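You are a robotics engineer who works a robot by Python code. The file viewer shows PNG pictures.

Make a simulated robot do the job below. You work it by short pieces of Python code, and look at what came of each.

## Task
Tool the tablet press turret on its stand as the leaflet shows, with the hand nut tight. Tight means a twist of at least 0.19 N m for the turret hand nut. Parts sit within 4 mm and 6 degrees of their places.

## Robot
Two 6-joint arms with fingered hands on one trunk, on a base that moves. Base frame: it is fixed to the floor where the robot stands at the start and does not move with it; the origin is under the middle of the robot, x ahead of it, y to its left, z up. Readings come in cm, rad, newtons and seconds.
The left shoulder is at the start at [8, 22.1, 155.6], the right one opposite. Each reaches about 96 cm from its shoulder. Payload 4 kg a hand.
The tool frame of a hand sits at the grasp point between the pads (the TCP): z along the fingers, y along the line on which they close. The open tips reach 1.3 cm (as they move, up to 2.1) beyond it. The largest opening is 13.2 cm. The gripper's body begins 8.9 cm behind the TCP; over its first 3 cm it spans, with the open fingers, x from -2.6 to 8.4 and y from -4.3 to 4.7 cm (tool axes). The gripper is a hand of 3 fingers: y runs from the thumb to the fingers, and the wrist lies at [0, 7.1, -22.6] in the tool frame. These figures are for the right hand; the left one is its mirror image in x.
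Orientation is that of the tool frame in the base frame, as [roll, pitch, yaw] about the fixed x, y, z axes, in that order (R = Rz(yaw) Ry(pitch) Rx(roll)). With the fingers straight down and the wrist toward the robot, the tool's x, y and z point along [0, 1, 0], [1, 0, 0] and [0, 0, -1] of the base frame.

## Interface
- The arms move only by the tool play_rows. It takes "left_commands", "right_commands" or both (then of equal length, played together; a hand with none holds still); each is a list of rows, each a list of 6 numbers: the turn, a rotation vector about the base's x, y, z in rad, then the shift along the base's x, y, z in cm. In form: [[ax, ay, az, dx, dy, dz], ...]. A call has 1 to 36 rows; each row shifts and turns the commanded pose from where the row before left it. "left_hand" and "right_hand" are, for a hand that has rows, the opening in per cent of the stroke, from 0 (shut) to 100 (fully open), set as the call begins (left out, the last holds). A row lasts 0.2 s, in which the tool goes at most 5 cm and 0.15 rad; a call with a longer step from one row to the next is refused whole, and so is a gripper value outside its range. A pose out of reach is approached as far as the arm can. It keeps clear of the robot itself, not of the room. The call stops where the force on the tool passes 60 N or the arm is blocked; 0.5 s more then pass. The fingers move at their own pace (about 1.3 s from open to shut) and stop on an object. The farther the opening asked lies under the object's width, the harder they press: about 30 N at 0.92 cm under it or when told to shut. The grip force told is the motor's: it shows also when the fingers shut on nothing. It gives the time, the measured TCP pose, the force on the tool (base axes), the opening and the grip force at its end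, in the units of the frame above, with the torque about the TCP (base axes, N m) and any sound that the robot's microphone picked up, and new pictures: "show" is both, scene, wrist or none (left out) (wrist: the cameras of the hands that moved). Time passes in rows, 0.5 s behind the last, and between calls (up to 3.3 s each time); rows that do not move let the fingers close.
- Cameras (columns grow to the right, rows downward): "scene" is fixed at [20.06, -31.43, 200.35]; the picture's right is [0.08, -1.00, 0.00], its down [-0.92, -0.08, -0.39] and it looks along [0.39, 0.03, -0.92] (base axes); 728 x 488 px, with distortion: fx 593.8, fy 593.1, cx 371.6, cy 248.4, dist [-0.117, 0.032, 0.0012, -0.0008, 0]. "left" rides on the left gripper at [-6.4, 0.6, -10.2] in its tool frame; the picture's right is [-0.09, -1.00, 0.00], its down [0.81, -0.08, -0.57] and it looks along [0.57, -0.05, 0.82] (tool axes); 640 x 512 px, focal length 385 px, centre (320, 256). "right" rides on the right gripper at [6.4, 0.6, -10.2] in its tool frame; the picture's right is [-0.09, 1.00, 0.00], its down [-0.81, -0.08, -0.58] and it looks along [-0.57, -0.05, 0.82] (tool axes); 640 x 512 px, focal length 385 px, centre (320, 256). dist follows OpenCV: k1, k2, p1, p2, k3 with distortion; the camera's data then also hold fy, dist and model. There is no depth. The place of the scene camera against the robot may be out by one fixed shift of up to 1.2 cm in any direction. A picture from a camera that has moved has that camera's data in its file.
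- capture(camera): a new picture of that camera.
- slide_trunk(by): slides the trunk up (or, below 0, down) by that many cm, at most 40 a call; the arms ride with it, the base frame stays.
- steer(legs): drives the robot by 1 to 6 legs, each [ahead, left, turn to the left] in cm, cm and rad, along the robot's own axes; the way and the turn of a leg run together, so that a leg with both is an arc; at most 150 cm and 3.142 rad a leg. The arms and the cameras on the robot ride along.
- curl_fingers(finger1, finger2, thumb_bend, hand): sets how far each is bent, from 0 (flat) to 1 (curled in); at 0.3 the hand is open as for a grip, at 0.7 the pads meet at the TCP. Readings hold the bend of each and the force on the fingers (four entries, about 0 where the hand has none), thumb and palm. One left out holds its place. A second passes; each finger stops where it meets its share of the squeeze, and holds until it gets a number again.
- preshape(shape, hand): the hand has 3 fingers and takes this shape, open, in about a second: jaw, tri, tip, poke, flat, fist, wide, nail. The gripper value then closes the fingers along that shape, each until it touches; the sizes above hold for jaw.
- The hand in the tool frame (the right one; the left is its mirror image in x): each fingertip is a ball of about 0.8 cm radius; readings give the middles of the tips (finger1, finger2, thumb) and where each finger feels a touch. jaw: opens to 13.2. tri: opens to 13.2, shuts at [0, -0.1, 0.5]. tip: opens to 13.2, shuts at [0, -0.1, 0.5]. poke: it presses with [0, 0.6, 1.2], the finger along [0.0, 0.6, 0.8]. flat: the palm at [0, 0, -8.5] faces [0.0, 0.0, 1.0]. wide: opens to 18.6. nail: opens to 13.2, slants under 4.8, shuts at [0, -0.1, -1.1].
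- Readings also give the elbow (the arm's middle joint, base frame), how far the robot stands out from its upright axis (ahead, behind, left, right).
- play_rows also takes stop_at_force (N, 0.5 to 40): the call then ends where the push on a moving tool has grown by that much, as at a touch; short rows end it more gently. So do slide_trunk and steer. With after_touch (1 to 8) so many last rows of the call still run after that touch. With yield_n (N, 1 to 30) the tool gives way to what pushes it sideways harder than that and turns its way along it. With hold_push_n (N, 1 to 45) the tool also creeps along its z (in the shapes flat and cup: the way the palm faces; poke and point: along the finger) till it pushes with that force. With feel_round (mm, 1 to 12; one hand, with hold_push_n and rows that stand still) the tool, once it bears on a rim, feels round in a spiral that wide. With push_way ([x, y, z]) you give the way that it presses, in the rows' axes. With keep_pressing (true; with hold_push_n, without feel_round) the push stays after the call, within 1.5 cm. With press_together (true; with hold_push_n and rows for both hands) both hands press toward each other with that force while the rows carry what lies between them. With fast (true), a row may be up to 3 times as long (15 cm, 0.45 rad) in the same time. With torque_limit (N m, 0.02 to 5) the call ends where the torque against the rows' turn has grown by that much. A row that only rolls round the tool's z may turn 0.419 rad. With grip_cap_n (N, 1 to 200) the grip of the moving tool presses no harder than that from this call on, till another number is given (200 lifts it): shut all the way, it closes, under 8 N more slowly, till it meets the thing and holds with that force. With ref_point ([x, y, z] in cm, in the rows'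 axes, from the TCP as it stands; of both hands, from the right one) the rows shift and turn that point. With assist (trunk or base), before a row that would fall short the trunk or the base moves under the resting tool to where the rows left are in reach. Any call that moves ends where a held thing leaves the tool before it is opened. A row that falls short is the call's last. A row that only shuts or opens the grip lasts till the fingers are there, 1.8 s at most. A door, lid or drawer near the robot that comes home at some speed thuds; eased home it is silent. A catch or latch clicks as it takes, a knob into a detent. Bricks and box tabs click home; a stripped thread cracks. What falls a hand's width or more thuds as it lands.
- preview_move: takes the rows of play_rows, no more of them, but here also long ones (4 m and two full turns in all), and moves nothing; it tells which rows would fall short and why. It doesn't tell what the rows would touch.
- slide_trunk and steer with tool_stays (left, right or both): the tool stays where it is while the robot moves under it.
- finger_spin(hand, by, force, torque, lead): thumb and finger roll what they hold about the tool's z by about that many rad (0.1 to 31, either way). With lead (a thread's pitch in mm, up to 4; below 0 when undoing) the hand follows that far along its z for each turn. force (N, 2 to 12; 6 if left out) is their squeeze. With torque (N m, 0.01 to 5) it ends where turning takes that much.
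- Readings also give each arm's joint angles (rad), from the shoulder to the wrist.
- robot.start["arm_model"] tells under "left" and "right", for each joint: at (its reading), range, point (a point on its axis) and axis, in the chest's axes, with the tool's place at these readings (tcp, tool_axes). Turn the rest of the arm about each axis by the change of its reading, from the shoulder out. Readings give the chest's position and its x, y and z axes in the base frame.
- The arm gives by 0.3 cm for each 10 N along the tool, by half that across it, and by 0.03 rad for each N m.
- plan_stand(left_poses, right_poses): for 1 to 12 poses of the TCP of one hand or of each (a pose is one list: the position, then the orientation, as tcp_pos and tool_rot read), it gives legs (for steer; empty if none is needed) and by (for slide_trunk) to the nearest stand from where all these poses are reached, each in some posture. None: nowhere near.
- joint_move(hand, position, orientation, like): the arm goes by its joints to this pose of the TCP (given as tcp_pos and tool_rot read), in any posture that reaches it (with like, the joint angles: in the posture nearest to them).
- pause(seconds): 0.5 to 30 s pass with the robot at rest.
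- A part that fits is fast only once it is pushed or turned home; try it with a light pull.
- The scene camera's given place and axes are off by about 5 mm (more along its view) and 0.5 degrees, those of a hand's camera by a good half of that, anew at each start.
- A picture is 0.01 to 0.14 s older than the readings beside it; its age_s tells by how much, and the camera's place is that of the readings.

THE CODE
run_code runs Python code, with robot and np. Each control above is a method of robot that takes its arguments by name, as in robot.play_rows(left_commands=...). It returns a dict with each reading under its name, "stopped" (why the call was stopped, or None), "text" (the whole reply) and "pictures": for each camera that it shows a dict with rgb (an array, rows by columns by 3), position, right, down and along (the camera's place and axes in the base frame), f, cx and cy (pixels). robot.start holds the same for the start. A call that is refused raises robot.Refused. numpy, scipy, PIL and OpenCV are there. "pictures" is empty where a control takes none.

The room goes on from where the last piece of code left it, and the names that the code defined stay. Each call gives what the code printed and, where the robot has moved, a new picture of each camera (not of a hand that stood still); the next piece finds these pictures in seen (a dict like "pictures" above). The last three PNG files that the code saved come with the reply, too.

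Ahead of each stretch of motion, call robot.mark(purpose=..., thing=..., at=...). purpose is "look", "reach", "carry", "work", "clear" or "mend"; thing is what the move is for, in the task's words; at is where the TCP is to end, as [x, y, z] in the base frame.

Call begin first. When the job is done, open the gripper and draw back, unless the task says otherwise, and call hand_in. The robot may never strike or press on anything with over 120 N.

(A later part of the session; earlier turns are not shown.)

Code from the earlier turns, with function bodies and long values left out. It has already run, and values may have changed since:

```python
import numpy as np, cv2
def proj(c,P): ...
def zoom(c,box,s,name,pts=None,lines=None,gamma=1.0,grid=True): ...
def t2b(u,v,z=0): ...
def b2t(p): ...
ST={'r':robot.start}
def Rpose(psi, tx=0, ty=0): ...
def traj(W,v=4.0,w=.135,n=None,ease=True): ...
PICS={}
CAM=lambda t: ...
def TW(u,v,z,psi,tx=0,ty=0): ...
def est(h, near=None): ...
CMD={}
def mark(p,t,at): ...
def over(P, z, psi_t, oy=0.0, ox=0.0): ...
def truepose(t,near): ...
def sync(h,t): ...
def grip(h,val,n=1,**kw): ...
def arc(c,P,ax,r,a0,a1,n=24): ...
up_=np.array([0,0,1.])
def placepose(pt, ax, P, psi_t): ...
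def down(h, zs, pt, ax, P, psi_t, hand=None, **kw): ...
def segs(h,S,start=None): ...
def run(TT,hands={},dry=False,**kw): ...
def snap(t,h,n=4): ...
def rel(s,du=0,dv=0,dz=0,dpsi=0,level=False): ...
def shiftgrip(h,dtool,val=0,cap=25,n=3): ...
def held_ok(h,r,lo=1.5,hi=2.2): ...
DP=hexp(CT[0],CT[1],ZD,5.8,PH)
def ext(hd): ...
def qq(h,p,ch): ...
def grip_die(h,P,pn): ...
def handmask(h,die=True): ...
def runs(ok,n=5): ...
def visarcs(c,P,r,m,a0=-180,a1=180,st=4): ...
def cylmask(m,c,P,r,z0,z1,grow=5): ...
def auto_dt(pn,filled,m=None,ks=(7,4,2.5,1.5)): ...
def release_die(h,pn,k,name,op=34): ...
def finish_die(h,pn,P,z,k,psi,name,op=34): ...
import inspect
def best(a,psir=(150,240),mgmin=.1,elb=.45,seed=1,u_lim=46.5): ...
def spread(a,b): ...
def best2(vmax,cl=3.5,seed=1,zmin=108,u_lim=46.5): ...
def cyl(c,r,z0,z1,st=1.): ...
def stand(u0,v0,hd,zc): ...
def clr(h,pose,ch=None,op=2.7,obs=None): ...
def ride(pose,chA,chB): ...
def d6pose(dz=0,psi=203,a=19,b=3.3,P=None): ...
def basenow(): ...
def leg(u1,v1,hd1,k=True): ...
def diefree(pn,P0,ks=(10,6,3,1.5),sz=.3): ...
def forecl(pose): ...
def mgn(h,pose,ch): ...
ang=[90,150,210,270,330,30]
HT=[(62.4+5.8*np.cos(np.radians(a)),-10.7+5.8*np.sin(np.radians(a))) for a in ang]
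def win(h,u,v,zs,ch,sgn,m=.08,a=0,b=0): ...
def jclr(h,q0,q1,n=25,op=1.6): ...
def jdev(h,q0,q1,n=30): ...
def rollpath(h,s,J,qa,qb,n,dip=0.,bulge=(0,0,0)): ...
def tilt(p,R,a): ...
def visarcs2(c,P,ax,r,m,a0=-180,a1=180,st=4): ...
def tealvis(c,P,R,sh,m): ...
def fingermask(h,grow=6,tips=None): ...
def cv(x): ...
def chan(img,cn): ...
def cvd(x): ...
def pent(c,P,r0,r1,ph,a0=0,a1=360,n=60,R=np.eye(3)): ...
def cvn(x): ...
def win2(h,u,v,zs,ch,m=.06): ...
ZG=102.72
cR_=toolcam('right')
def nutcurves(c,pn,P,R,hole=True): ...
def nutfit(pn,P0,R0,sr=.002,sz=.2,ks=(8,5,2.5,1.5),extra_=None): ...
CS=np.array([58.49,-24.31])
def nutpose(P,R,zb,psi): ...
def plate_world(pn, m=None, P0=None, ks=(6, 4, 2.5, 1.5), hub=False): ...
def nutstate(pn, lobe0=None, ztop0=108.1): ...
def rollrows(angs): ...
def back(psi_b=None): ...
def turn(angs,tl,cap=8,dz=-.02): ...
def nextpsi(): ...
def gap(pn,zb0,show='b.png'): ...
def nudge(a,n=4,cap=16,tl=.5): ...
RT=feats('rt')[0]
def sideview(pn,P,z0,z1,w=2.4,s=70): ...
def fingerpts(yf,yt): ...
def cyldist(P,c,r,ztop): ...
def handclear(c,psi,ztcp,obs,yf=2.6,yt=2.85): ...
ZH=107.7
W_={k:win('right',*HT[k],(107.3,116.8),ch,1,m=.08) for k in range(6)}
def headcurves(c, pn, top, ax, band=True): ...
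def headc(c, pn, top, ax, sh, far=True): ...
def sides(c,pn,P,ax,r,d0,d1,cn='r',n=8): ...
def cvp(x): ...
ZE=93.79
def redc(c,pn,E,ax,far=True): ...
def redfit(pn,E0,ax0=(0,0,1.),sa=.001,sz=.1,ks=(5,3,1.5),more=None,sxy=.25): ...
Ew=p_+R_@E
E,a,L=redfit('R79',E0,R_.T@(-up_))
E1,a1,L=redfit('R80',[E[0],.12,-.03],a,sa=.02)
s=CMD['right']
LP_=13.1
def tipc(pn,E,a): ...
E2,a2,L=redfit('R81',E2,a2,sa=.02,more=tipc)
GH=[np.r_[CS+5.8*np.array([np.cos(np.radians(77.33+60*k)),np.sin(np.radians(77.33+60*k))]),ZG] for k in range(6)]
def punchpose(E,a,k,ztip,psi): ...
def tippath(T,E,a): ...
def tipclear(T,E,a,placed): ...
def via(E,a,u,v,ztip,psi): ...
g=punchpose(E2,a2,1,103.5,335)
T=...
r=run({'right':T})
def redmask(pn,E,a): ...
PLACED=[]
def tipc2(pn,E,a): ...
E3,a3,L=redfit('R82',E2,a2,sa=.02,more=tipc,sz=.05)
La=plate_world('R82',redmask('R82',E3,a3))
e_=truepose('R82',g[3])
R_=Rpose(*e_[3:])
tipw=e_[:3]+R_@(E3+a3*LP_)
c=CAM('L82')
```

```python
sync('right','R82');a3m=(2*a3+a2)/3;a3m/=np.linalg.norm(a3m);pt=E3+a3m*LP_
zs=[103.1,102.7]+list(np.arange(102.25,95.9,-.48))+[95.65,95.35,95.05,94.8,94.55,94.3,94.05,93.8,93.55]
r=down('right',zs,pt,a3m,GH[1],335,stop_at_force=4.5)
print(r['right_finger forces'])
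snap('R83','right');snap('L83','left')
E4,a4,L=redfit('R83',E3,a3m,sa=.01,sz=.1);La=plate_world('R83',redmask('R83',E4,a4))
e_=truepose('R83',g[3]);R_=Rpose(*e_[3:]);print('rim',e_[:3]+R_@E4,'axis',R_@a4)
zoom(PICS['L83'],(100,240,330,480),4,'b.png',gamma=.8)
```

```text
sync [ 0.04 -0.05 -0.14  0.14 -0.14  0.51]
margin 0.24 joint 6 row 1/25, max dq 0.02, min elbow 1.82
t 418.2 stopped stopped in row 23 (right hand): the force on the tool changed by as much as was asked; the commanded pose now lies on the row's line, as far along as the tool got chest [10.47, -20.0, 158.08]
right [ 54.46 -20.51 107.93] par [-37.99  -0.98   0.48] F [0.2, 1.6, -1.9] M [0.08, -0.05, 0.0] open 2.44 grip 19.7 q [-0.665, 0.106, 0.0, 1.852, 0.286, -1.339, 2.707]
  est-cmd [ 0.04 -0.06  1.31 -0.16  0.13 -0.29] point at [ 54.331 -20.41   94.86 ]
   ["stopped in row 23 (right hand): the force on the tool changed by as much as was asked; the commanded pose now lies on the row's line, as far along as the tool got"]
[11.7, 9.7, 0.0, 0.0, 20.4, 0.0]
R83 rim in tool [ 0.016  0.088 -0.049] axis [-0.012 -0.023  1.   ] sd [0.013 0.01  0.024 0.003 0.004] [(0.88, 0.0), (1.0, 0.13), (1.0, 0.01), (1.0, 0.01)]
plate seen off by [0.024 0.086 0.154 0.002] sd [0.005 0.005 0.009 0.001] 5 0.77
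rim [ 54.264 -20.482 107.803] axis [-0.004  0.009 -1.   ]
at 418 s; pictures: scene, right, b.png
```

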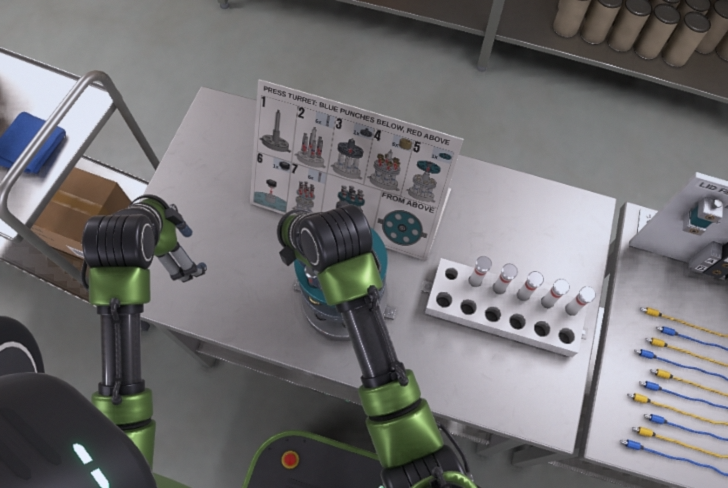

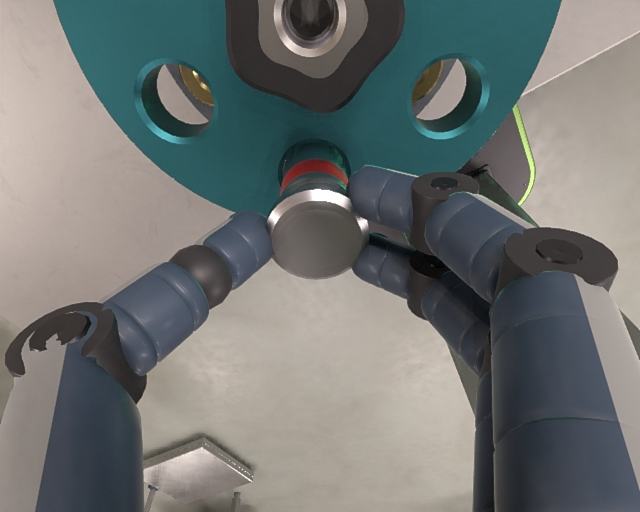

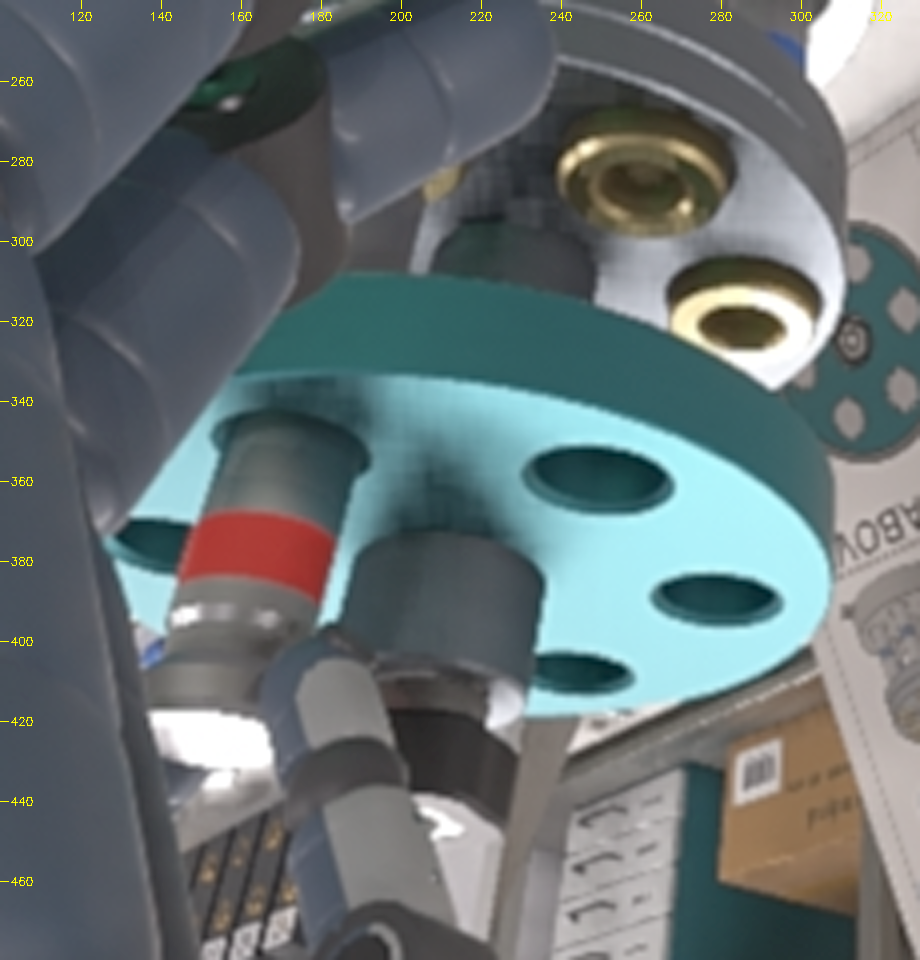

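```python
mark('clear','red punch 1',CMD['right'])
r=grip('right',30)
def redtop(pn,k,z0=107.75):
    c=CAM(pn);p_,R_=PICS[pn]['tcp'];e=truepose(pn,340);R_=Rpose(*e[3:]);E0=R_.T@(np.r_[GH[k][:2],z0]-e[:3]);E,a,L=redfit(pn,E0,R_.T@(-up_),sa=.006,sz=.4,ks=(7,4,2.5,1.5),sxy=.1)
    La=plate_world(pn,redmask(pn,E,a));e=truepose(pn,340);w=e[:3]+Rpose(*e[3:])@E;print('rim at',w,'off',w[:2]-GH[k][:2]);return w,L+La
snap('R84','right');w,L=redtop('R84',1)
zoom(PICS['R84'],(200,100,440,300),4,'a.png',gamma=.9,lines=L)
# height of the blue tips, from the picture taken before the last die went in
c=CAM('L57');Lb=[arc(c,np.r_[DP[1][:2],z],up_,.97,-180,180,30) for z in (94.65,)]
c=CAM('R46');Lb=[arc(c,np.r_[DP[1][:2],94.65],up_,.97,-180,180,30)];zoom(PICS['R46'],(240,320,330,400),9,'b.png',gamma=.7,lines=Lb)
```

```text
t 419.3 stopped None chest [10.29, -19.98, 158.16]
right [ 54.44 -20.34 107.94] par [-37.99  -0.98   0.48] F [1.4, -0.8, -0.2] M [-0.01, -0.01, 0.03] open 3.98 grip 0.1 q [-0.665, 0.106, 0.0, 1.852, 0.286, -1.339, 2.707]
  tips [[1.18, 2.65, 0.46], [-1.28, 2.74, 0.51], [0.04, -2.79, 0.37]] ff [0.0, 0.0, 0.0, 0.1, 0.0, 0.0]
R84 rim in tool [-0.127 -0.005 -0.06 ] axis [-0.    -0.021  1.   ] sd [0.013 0.008 0.024 0.003 0.003] [(1.0, 0.01), (1.0, 0.25), (1.0, 0.12), (1.0, 0.02)]
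plate seen off by [0.141 0.073 0.101 0.001] sd [0.005 0.005 0.008 0.001] 5 0.73
rim at [ 54.145 -20.366 107.798] off [-0.08   0.013]
at 419 s; pictures: scene, right, a.png, b.png
```

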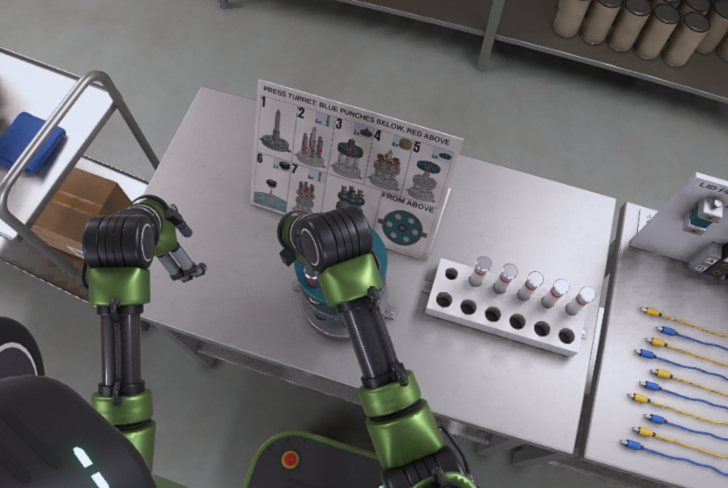

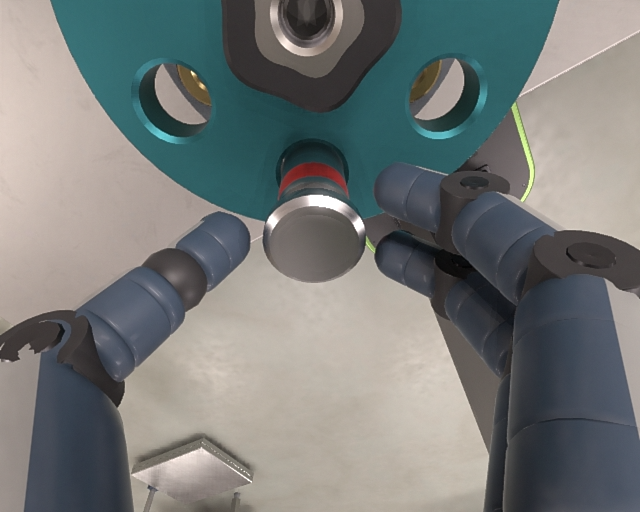

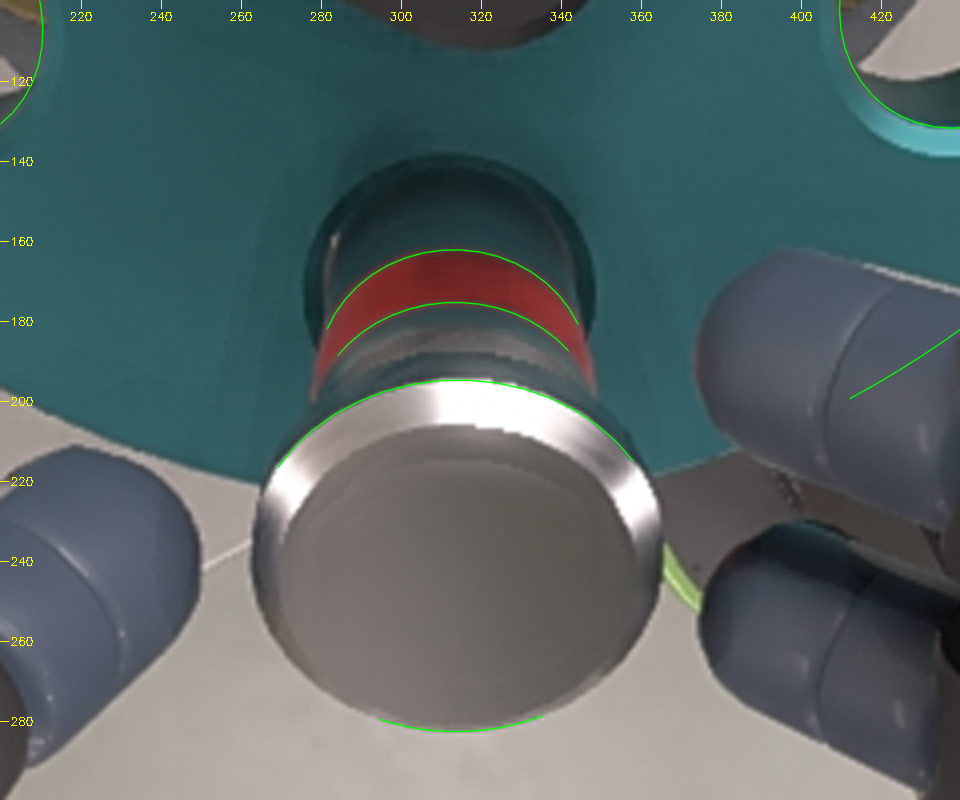

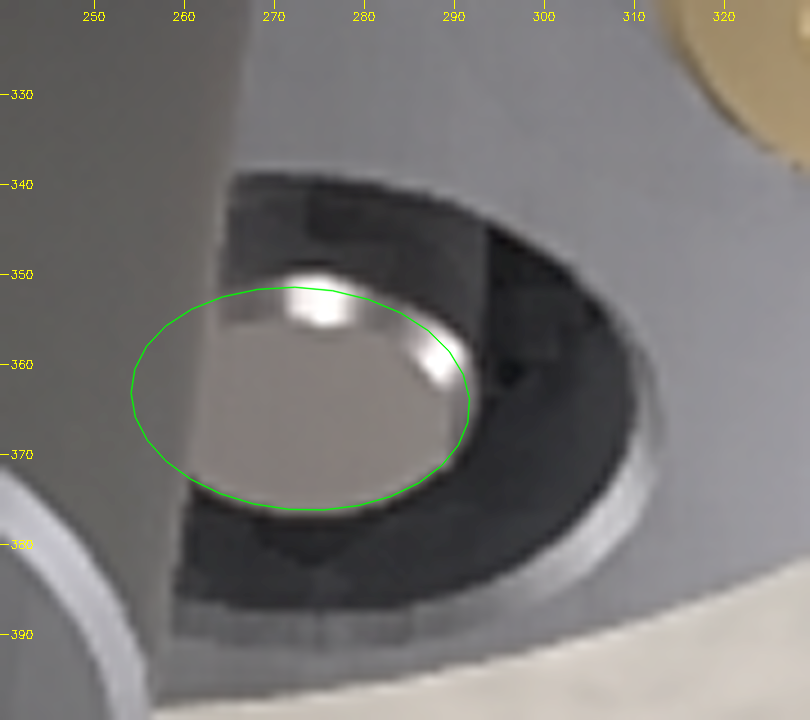

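```python
ZH=108.05;PLACED=[1];ORD=[1,0,5,2,4,3]
PSI={}
for i,k in enumerate(ORD):
    obs=[((62.4,-10.7),2.2,107.5)]+[(HT[j],1.58,107.9) for j in ORD[:i]]
    lo,hi=W_[k][-1];cs=[(round(float(handclear(HT[k],p,107.85,obs,2.55,2.65)),2),p) for p in range(lo,hi+1,5)];print(ang[k],[(p,c) for c,p in cs])
RO=np.r_[Ew[:2]-RT[0][:2],0]*.7
def reach_red(i,psi=299):
    s=CMD['right'];Pk=RT[i]+RO;g=over(Pk,ZE+.02,psi,.12);u,v,_=b2t(s[:3]);ub,vb,_=b2t(g[:3]);ps=s[3]+12.8;f=lambda t,z,tp:TW(u+(ub-u)*t,v+(vb-v)*t,z,ps+(psi-ps)*tp)
    d=np.hypot(ub-u,vb-v);t1=min(.62,max(.2,(np.hypot(62.4-u,-10.7-v)*0+9+max(0,v+16.5))/d))
    T=segs('right',[([rel(s,0,0,2.1)],1.5),([f(t1*.45,110.8,t1*.5),f(t1,109.3,t1+.05),f((1+t1)/2+.08,103,.92),rel(g,0,0,2.6)],4.3),([g],1.3)])
    P,rr=fingerpts(3.2,3.3);mn=9
    for t in np.concatenate([np.linspace(a,b,4) for a,b in zip(T[3:-1],T[4:])]):
        W=np.array([b2t(x) for x in t[:3]+P@Rpose(*t[3:]).T])
        mn=min([mn]+[(cyldist(W,o,r_,z_)-rr).min() for o,r_,z_ in [((62.4,-10.7),2.2,107.6),((62.4,-10.7),8.3,ZG)]+[(HT[j],1.58,ZH) for j in PLACED]+[(b2t(RT[j])[:2],1.58,94.05) for j in range(i,6)]])
    print('finger clearance',round(mn,2));return T,g,Pk
T,g,Pk=reach_red(1);print(np.array([b2t(t[:3]) for t in T]).round(1));run({'right':T},dry=True)
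```

```text
150 [(330, 2.24), (335, 1.99), (340, 1.75), (345, 1.51), (350, 1.27), (355, 1.04), (360, 0.82), (365, 0.61), (370, 0.4), (375, 0.22), (380, 0.06)]
90 [(325, -0.06), (330, -0.14), (335, -0.17), (340, -0.17), (345, -0.13), (350, -0.04), (355, 0.08), (360, 0.25), (365, 0.08), (370, -0.04), (375, -0.13), (380, -0.17), (385, -0.17), (390, -0.14)]
30 [(320, -0.17), (325, -0.17), (330, -0.14), (335, -0.06), (340, 0.06), (345, 0.22), (350, 0.4), (355, 0.61), (360, 0.82), (365, 1.04), (370, 1.27), (375, 1.51), (380, 1.53), (385, 1.27)]
210 [(320, 0.25), (325, 0.41), (330, 0.6), (335, 0.8), (340, 0.61), (345, 0.46), (350, 0.35), (355, 0.28), (360, 0.25), (365, 0.28), (370, 0.35), (375, 0.46)]
330 [(315, 1.51), (320, 1.53), (325, 1.27), (330, 1.02), (335, 0.8), (340, 0.61), (345, 0.46), (350, 0.35), (355, 0.28), (360, 0.25), (365, 0.28), (370, 0.35), (375, 0.46)]
270 [(315, 0.46), (320, 0.61), (325, 0.8), (330, 0.6), (335, 0.41), (340, 0.25), (345, 0.12), (350, 0.02), (355, -0.04), (360, -0.06), (365, -0.04), (370, 0.02)]
finger clearance 0.82
[[ 57.5  -7.8 107.9]
 [ 57.5  -7.8 108.5]
 [ 57.5  -7.8 109.5]
 [ 57.5  -7.8 110. ]
 [ 58.4  -9.4 110.4]
 [ 60.4 -12.8 110.8]
 [ 62.3 -16.2 110.7]
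 [ 64.2 -19.5 110.2]
 [ 66.2 -22.9 109.4]
 [ 68.  -26.  108. ]
 [ 69.6 -28.8 105.8]
 [ 71.1 -31.4 103.3]
 [ 72.4 -33.7 100.4]
 [ 73.2 -35.1  97.8]
 [ 73.6 -35.8  96.4]
 [ 73.6 -35.8  95.9]
 [ 73.6 -35.8  95. ]
 [ 73.6 -35.8  94.2]
 [ 73.6 -35.8  93.8]]
right 18 rows; margin 0.29 joint 6 row 5/18, max dq 0.11, min elbow 1.31
PREVIEW every row is in reach
at 419 s; pictures: scene
```

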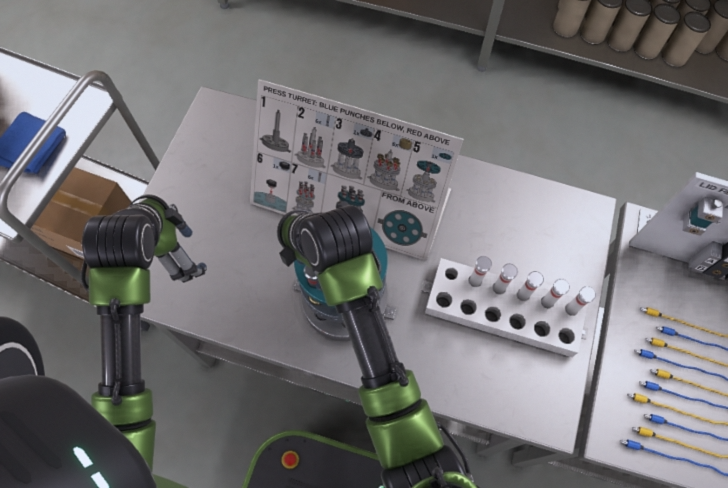

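```python
def pick_red(i,psi=299):
    global RO
    name='red punch %d'%(i+1);s=CMD['right'];Pk=RT[i]+RO;g=over(Pk,ZE+2.3,psi,.12);u,v,_=b2t(s[:3]);ub,vb,_=b2t(g[:3]);ps=s[3]+12.8;f=lambda t,z,tp:TW(u+(ub-u)*t,v+(vb-v)*t,z,ps+(psi-ps)*tp)
    d=np.hypot(ub-u,vb-v);t1=min(.62,max(.2,(9+max(0,v+16.5))/d))
    T=segs('right',[([rel(s,0,0,2.4)],1.7),([f(t1*.45,111,t1*.5),f(t1,109.5,t1+.05),f((1+t1)/2+.1,102.5,.93),g],4.3)])
    P,rr=fingerpts(2.8,2.9);mn=9
    for t in np.concatenate([np.linspace(a,b,4) for a,b in zip(T[3:-1],T[4:])]):
        W=np.array([b2t(x) for x in t[:3]+P@Rpose(*t[3:]).T])
        mn=min([mn]+[(cyldist(W,o,r_,z_)-rr).min() for o,r_,z_ in [((62.4,-10.7),2.2,107.6),((62.4,-10.7),8.3,ZG)]+[(HT[j],1.58,ZH) for j in PLACED]+[(b2t(RT[j])[:2],1.58,94.05) for j in range(i,6)]])
    print('finger clearance',round(mn,2));assert mn>.6
    mark('reach',name,over(Pk,ZE,psi,.12));r=run({'right':T});assert not r['stopped']
    pn='P%da'%i;snap(pn,'right');p_,R_=PICS[pn]['tcp'];E,a,L=redfit(pn,R_.T@(np.r_[Pk[:2],ZE]-p_),R_.T@(-up_),ks=(8,5,3,1.5));Ew=p_+R_@E;print('rim',Ew,'off',Ew-np.r_[Pk[:2],ZE])
    assert np.abs(Ew-np.r_[Pk[:2],ZE]).max()<.4
    sync('right',pn);r=run({'right':segs('right',[([over(Ew,Ew[2],psi,.12)],1.3)])},{'right':36});assert not r['stopped']
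    pn='P%db'%i;snap(pn,'right');p_,R_=PICS[pn]['tcp'];E,a,L=redfit(pn,R_.T@(Ew-p_),R_.T@(-up_));assert np.abs(E-[0,.12,0]).max()<.4
    d=E-[0,.12,-.05];r=shiftgrip('right',np.where(np.abs(d)>.06,d,0),0,20,2)
    pn='P%dc'%i;snap(pn,'right');E,a,L=redfit(pn,[0,.14,-.05],a,sa=.02);zoom(PICS[pn],(220,100,420,300),4,'a.png',lines=L)
    print('ok',held_ok('right',r,2.1,3.2));return E,a
E1,a1=pick_red(1)
```

```text
finger clearance 1.21
right 14 rows; margin 0.29 joint 6 row 5/14, max dq 0.12, min elbow 1.39
t 423.0 stopped None chest [10.26, -20.16, 158.15]
right [ 63.83 -51.28  96.03] par [-73.57   0.15  -0.11] F [0.5, -0.2, 0.7] M [0.01, 0.01, 0.04] open 4.01 grip 0.0 q [0.007, 0.185, 0.0, 1.403, 0.386, -0.99, 2.519]
   right cmd [ 63.83 -51.19  96.09 286.2    0.     0.  ] est-cmd [ 0.05 -0.01  0.04  0.2   0.16 -0.02]
P1a rim in tool [-0.029  0.118  2.267] axis [0.003 0.001 1.   ] sd [0.014 0.008 0.033 0.001 0.001] [(0.94, 0.18), (1.0, 0.06), (1.0, 0.06), (1.0, 0.02)]
rim [ 63.763 -51.195  93.86 ] off [0.046 0.025 0.07 ]
sync [ 0.05 -0.01  0.04  0.2   0.16 -0.02]
right 4 rows; margin 0.50 joint 6 row 1/4, max dq 0.03, min elbow 1.31
t 424.3 stopped None chest [10.27, -20.16, 158.15]
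right [ 63.83 -51.08  93.85] par [-73.97  -0.29   0.19] F [0.8, 0.6, 0.3] M [0.01, 0.01, 0.0] open 4.82 grip 0.0 q [-0.002, 0.187, 0.0, 1.335, 0.384, -0.922, 2.508]
   right cmd [ 63.88 -51.16  93.86 286.2    0.     0.  ] est-cmd [-0.15  0.14 -0.05 -0.17 -0.37  0.16]
P1b rim in tool [0.181 0.077 0.   ] axis [-0.005 -0.004  1.   ] sd [0.012 0.007 0.024 0.001 0.001] [(0.94, 0.2), (1.0, 0.04), (1.0, 0.04), (1.0, 0.01)]
t 425.4 stopped None chest [10.25, -20.16, 158.15]
right [ 63.86 -51.26  93.9 ] par [-74.08  -0.29   0.19] F [0.2, -1.0, 0.6] M [-0.04, 0.0, -0.01] open 2.39 grip 14.0 q [0.003, 0.192, 0.0, 1.33, 0.386, -0.923, 2.505]
  tips [[1.21, 2.0, 0.6], [-1.2, 2.11, 0.52], [0.0, -2.22, 0.35]] ff [0.9, 1.1, 0.1, 0.0, 1.5, 0.0]
P1c rim in tool [-0.067  0.058  0.039] axis [-0.002 -0.002  1.   ] sd [0.014 0.01  0.026 0.003 0.004] [(0.94, 0.17), (1.0, 0.02), (1.0, 0.04), (1.0, 0.07)]
ok False
at 425 s; pictures: scene, right, a.png
```

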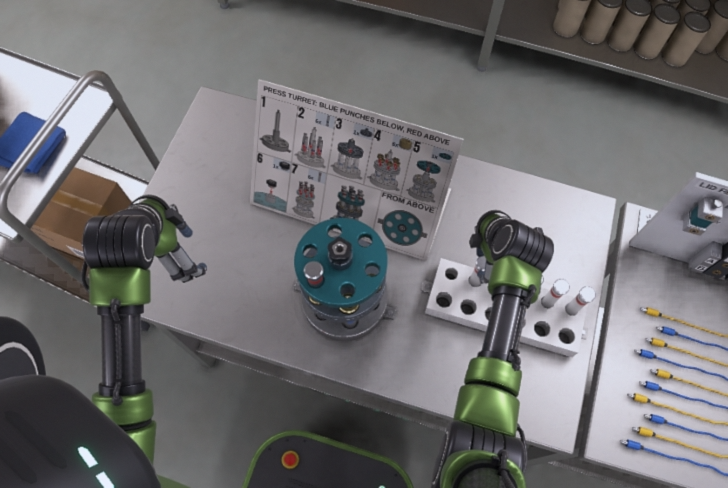

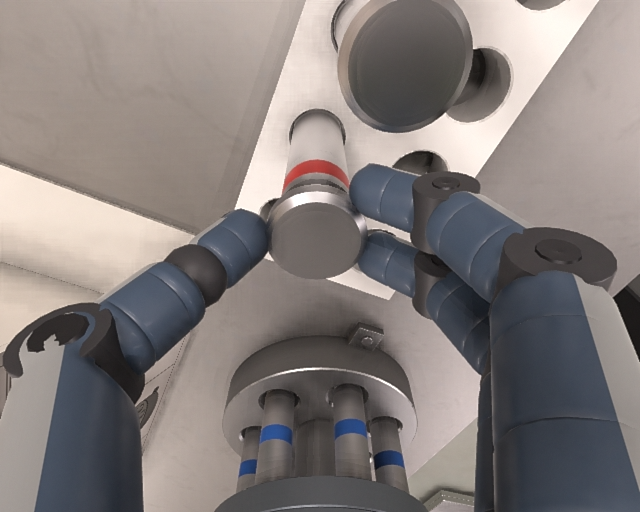

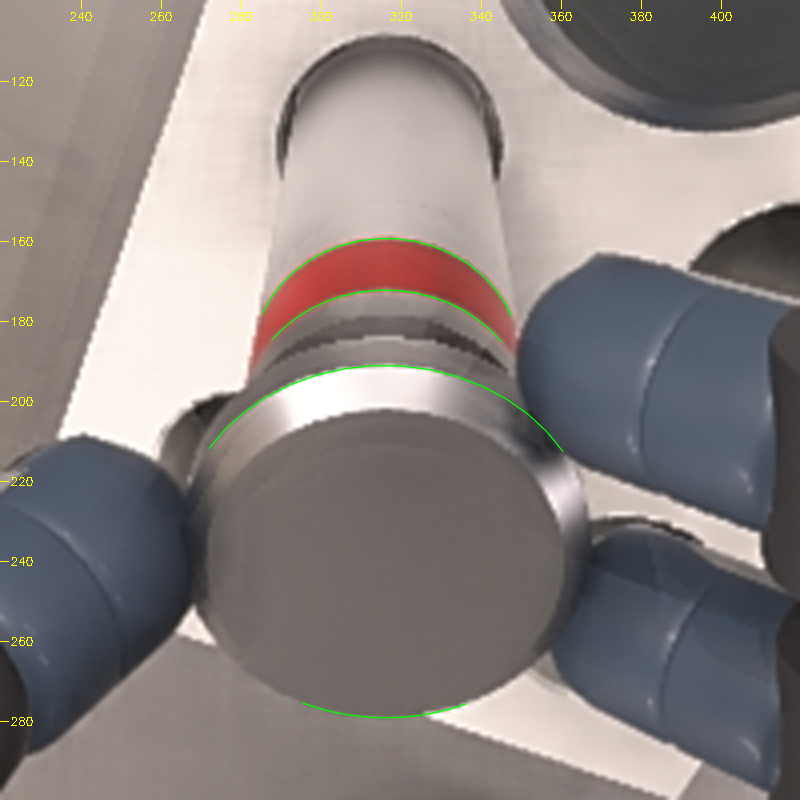

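```python
def carry_red(i,k,psi,E,W,wait=0):
    a=np.array([.003,-.024,1.]);a/=np.linalg.norm(a);E=np.array([0,.14,E[2]]);s=CMD['right'];g=punchpose(E,a,k,103.6,psi);u,v,_=b2t(s[:3])
    T0=np.array([s]*(1+wait)+[rel(s,0,0,z) for z in (.6,1.8,3.5)])
    Tb=traj([T0[-1],rel(s,0,0,6.2)]+[via(E,a,*w) for w in W]+[g],3.7,ease=True)
    # no slowing where the two parts join
    Tb=np.array([t for j,t in enumerate(Tb) if j!=0]);T=np.r_[T0,Tb]
    T[:,3]+=360*np.round((s[3]-T[:,3])/360)
    tc=tipclear(T,E,a,PLACED);print(tc);assert min(tc.values())>.8
    D=tippath(T,E,a);assert all(np.hypot(*(d[:2]-D[0][:2]))<.35 for d in D if d[2]<85.2),D[:8]
    for j in range(i+1,6): assert cyldist(D,b2t(RT[j])[:2],1.58+1.27,94.1).min()>1
    mark('carry','red punch %d'%(i+1),punchpose(E,a,k,94.7,psi));r=run({'right':T});print(r['right_finger forces']);assert not r['stopped'] and held_ok('right',r,2.1,3.2)
    pn='P%dd'%i;snap(pn,'right');E,a,L=redfit(pn,E,a,sa=.02,more=tipc,sz=.07);La=plate_world(pn,redmask(pn,E,a))
    e_=truepose(pn,g[3]);R_=Rpose(*e_[3:]);tipw=e_[:3]+R_@(E+a*LP_);print('tip',tipw,'off',tipw-GH[k],'axis',R_@a)
    zoom(PICS[pn],(160,20,480,290),3.5,'a.png',gamma=.9,lines=L+La)
    pl_='P%dl'%i;snap(pl_,'left');plate_world(pl_,fingermask('left',tips=PICS[pl_]['tips']),hub=True);c=CAM(pl_);q=np.ravel(proj(c,GH[k])).astype(int)
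    zoom(PICS[pl_],(q[0]-60,q[1]-40,q[0]+60,q[1]+70),6,'b.png',gamma=.9,lines=[arc(c,tipw,up_,.97,-90,90,20),arc(c,GH[k],up_,1.46,-180,180,30)])
    return E,a
E2,a2=carry_red(1,0,360,E1,[(73,-33.5,94,306),(71.8,-26.5,102.3,320),(70.2,-17,104.8,337),(68.2,-8.8,104.6,351),(65,-5.2,104.1,358)],wait=1)
```

```text
{'plate': 0.9, 'nut': 2.3, 150: 2.9}
right 19 rows; margin 0.33 joint 5 row 19/19, max dq 0.11, min elbow 1.31
t 430.6 stopped None chest [10.48, -19.95, 158.12]
right [ 59.72 -18.44 116.66] par [-12.89  -1.67   0.32] F [-0.4, 1.2, -5.1] M [-0.01, 0.02, 0.03] open 2.43 grip 19.9 q [-0.609, 0.377, 0.0, 1.749, 0.531, -1.677, 2.37]
   right cmd [ 59.79 -18.51 116.74 347.2   -1.3    0.47] est-cmd [-0.12  0.05 -0.06 -0.1  -0.37 -0.19]
[10.6, 8.6, 0.0, 0.1, 17.5, 0.0]
P1d rim in tool [-0.037  0.131  0.057] axis [ 0.001 -0.024  1.   ] sd [0.016 0.009 0.032 0.002 0.002] [(0.75, 0.19), (1.0, 0.15), (1.0, 0.18), (0.92, 0.75), (0.88, 0.54), (1.0, 0.24), (1.0, 0.19)]
plate seen off by [0.082 0.093 0.12  0.   ] sd [0.009 0.006 0.015 0.001] 9 0.84
tip [ 59.546 -18.758 103.403] off [-0.216 -0.107  0.683] axis [ 0.002 -0.006 -1.   ]
plate seen off by [-0.175  0.201  0.144 -0.027] sd [0.043 0.091 0.043 0.004] 10 0.57
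at 431 s; pictures: scene, right, a.png, b.png
```

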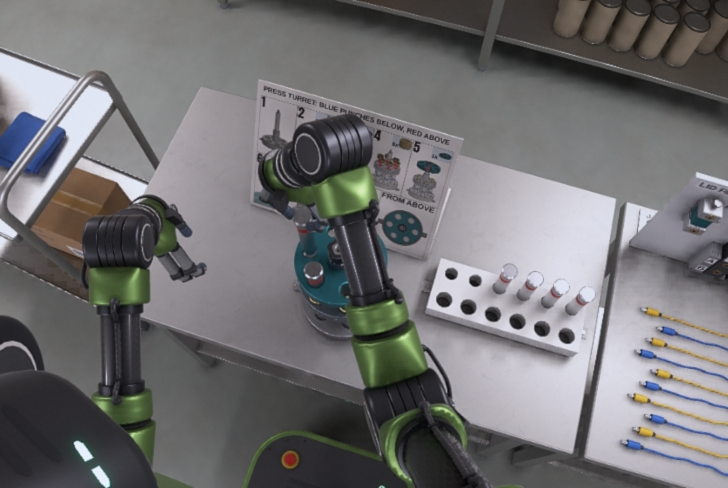

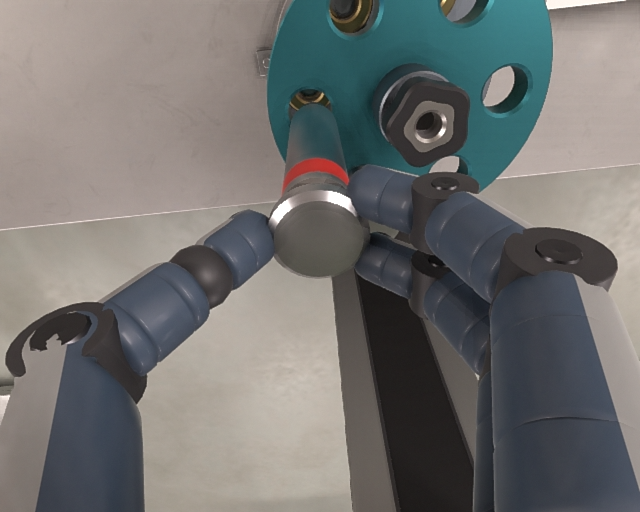

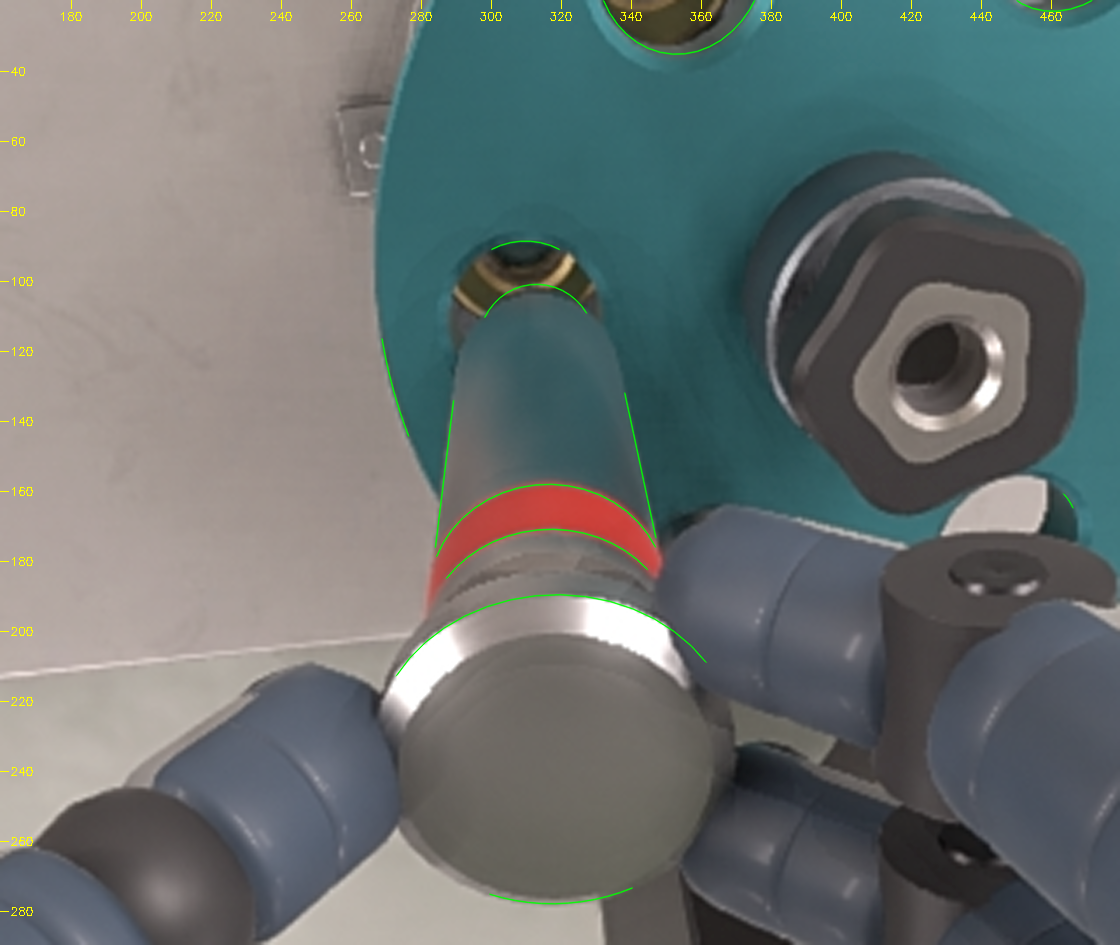

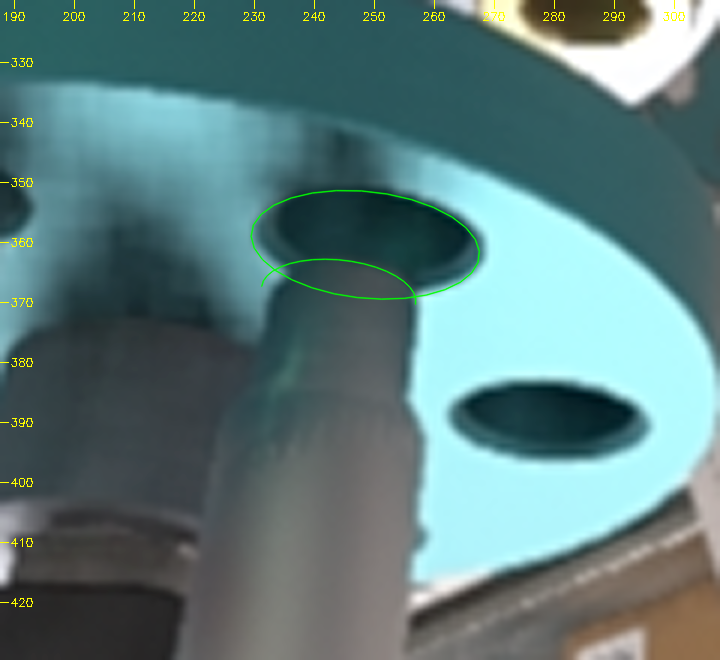

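```python
def seat_red(i,k,psi,E,a,op=30):
    name='red punch %d'%(i+1);sync('right','P%dd'%i);pt=E+a*LP_
    zs=[103.15,102.7]+list(np.arange(102.25,95.9,-.48))+[95.6,95.25,94.95,94.7,94.5]
    r=down('right',zs,pt,a,GH[k],psi,stop_at_force=5);print(r['right_finger forces'])
    e=est('right',CMD['right'][3]);zt=(e[:3]+Rpose(*e[3:])@pt)[2]
    if zt>95.2: print('NOT DOWN',zt);return False
    mark('clear',name,CMD['right']);r=grip('right',op)
    pn='P%de'%i;snap(pn,'right');w,L=redtop(pn,k,107.8);zoom(PICS[pn],(200,100,440,300),4,'a.png',gamma=.9,lines=L)
    ok=abs(w[2]-107.8)<.2
    if ok: PLACED.append(k)
    print('seated',ok);return ok
seat_red(1,0,360,E2,a2,op=26)
```

```text
sync [-0.2  -0.04 -0.18 -0.1  -0.37 -0.19]
margin 0.34 joint 5 row 1/21, max dq 0.01, min elbow 1.58
t 435.2 stopped None chest [10.45, -20.11, 158.12]
right [ 59.92 -18.47 107.92] par [-12.83  -1.19   0.33] F [0.2, -0.4, -1.2] M [0.0, 0.03, 0.04] open 2.42 grip 19.5 q [-0.606, 0.309, 0.0, 1.581, 0.539, -1.473, 2.248]
  est-cmd [ 0.02  0.17  0.19 -0.08  0.17 -0.04] point at [ 59.791 -18.44   94.695]
[10.8, 9.0, 0.0, 0.0, 17.9, 0.0]
t 437.3 stopped None chest [10.42, -20.1, 158.12]
right [ 60.14 -18.41 107.71] par [-12.83  -1.19   0.33] F [-0.1, -0.9, 1.2] M [-0.01, 0.0, 0.0] open 3.35 grip 0.0 q [-0.604, 0.311, 0.0, 1.574, 0.541, -1.47, 2.244]
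  tips [[1.29, 2.45, 0.6], [-1.19, 2.51, 0.52], [0.01, -2.65, 0.34]] ff [0.0, 0.0, 0.1, 0.0, 0.0, 0.0]
P1e rim in tool [-0.221  0.184 -0.151] axis [ 0.007 -0.024  1.   ] sd [0.015 0.008 0.028 0.003 0.004] [(1.0, 0.12), (1.0, 0.24), (1.0, 0.27), (1.0, 0.13)]
plate seen off by [0.012 0.173 0.061 0.004] sd [0.011 0.01  0.023 0.002] 5 0.78
rim at [ 59.722 -18.623 107.875] off [-0.04   0.028]
seated True
at 437 s; pictures: scene, right, a.png
```

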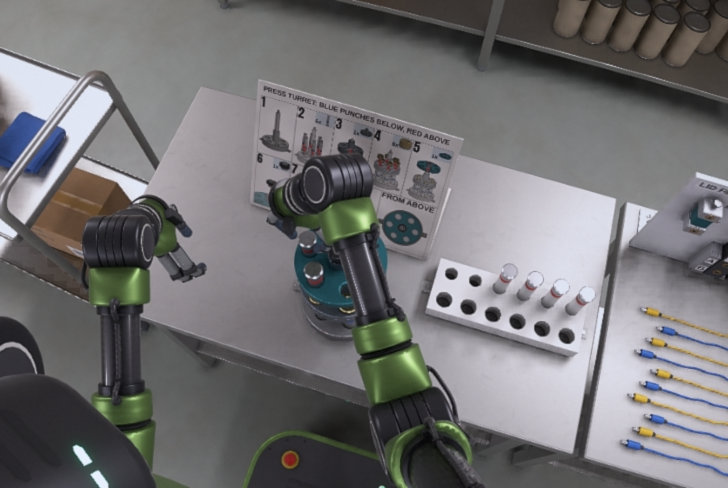

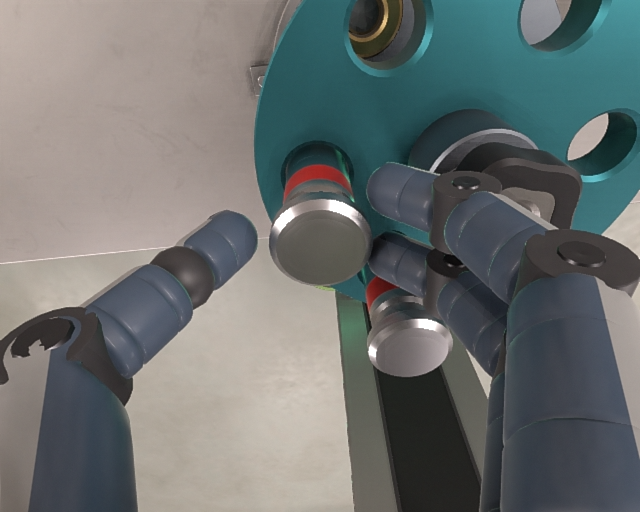

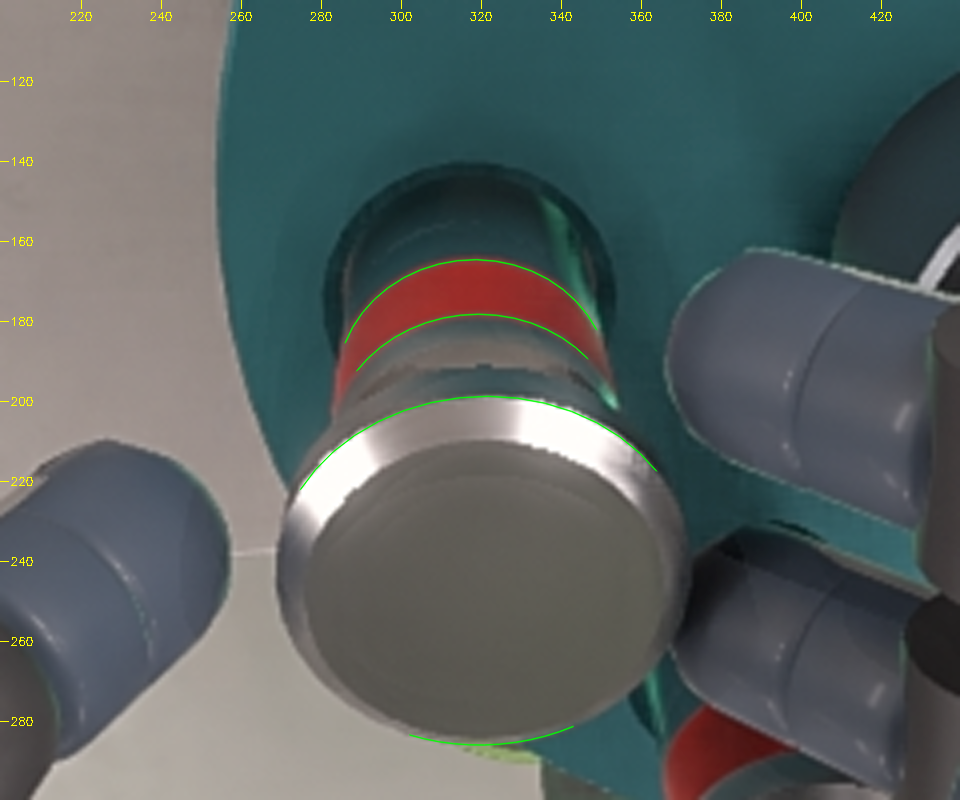

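```python
src=inspect.getsource(pick_red).replace("def pick_red(i,psi=299):","def pick_red(i,psi=299):\n    sync('right','P%de'%(i-1));hk=GH[PLACED[-1]];c0=over(hk,CMD['right'][2]+2.4,CMD['right'][3]+12.8,.1);c0[4:]=CMD['right'][4:]*.5").replace("[rel(s,0,0,2.4)]","[c0]").replace("0,20,2)","0,20,3)")
exec(src);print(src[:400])
E1,a1=pick_red(2)
assert held_ok('right',ST['r'],2.1,3.2)
E2,a2=carry_red(2,5,375,E1,[(73.2,-38.5,94,308),(72.3,-30.5,102,325),(71,-20.5,104.9,346),(69.2,-12,104.5,366)])
```

```text
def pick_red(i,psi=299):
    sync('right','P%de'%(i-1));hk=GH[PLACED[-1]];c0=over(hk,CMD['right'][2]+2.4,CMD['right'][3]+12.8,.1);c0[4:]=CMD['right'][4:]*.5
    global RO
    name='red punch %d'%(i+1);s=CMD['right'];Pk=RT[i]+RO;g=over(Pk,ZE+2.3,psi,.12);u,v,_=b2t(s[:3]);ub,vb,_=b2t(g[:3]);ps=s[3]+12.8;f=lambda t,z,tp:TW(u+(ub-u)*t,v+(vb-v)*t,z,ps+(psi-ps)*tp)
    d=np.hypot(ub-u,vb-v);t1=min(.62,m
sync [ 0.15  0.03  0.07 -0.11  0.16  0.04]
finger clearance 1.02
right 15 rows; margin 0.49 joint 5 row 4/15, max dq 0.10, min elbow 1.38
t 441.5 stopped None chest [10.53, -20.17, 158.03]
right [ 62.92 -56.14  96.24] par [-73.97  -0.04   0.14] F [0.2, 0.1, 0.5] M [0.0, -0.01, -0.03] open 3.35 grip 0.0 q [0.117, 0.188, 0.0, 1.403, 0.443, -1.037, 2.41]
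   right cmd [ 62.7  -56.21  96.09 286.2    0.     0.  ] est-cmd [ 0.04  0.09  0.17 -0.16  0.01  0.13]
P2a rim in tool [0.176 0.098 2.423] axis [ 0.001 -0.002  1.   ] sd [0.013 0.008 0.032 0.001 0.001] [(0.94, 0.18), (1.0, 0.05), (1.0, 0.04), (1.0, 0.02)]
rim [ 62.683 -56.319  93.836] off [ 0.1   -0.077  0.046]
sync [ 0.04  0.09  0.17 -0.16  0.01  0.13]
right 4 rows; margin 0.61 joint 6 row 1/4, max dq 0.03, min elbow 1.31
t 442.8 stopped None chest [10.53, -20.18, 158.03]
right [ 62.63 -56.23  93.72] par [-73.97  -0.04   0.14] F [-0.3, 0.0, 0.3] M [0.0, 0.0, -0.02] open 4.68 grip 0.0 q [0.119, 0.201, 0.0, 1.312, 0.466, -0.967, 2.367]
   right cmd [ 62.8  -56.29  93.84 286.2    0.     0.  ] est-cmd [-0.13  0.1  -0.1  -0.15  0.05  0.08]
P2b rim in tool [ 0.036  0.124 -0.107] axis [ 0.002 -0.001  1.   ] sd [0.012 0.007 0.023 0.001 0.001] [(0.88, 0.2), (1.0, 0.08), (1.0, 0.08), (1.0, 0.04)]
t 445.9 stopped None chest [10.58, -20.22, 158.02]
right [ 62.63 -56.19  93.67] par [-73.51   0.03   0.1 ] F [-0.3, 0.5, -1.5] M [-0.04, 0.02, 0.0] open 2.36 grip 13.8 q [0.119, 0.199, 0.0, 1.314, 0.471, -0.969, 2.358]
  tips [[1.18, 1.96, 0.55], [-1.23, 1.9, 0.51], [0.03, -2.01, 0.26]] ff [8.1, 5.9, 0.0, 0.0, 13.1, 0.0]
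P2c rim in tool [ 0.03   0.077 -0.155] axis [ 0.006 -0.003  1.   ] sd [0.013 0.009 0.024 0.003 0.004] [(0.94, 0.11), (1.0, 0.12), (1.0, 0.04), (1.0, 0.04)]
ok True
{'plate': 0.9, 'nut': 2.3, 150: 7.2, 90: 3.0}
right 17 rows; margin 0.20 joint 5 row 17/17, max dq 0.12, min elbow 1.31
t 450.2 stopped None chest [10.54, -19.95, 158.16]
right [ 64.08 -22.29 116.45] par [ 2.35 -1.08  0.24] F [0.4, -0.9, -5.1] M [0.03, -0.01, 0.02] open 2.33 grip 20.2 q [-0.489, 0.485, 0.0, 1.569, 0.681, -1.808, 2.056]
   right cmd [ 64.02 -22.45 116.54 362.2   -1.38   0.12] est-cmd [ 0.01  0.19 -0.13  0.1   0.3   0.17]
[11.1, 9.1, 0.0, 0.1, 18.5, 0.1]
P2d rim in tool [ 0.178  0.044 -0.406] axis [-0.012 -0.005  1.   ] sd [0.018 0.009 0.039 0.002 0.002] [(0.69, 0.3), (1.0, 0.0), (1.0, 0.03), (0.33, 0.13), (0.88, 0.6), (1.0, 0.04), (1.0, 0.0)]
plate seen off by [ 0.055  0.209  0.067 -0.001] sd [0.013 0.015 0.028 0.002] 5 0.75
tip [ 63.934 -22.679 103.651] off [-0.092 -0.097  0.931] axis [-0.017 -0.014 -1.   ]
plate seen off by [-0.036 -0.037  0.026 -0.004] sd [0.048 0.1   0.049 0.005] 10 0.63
at 450 s; pictures: scene, right, a.png, b.png
```

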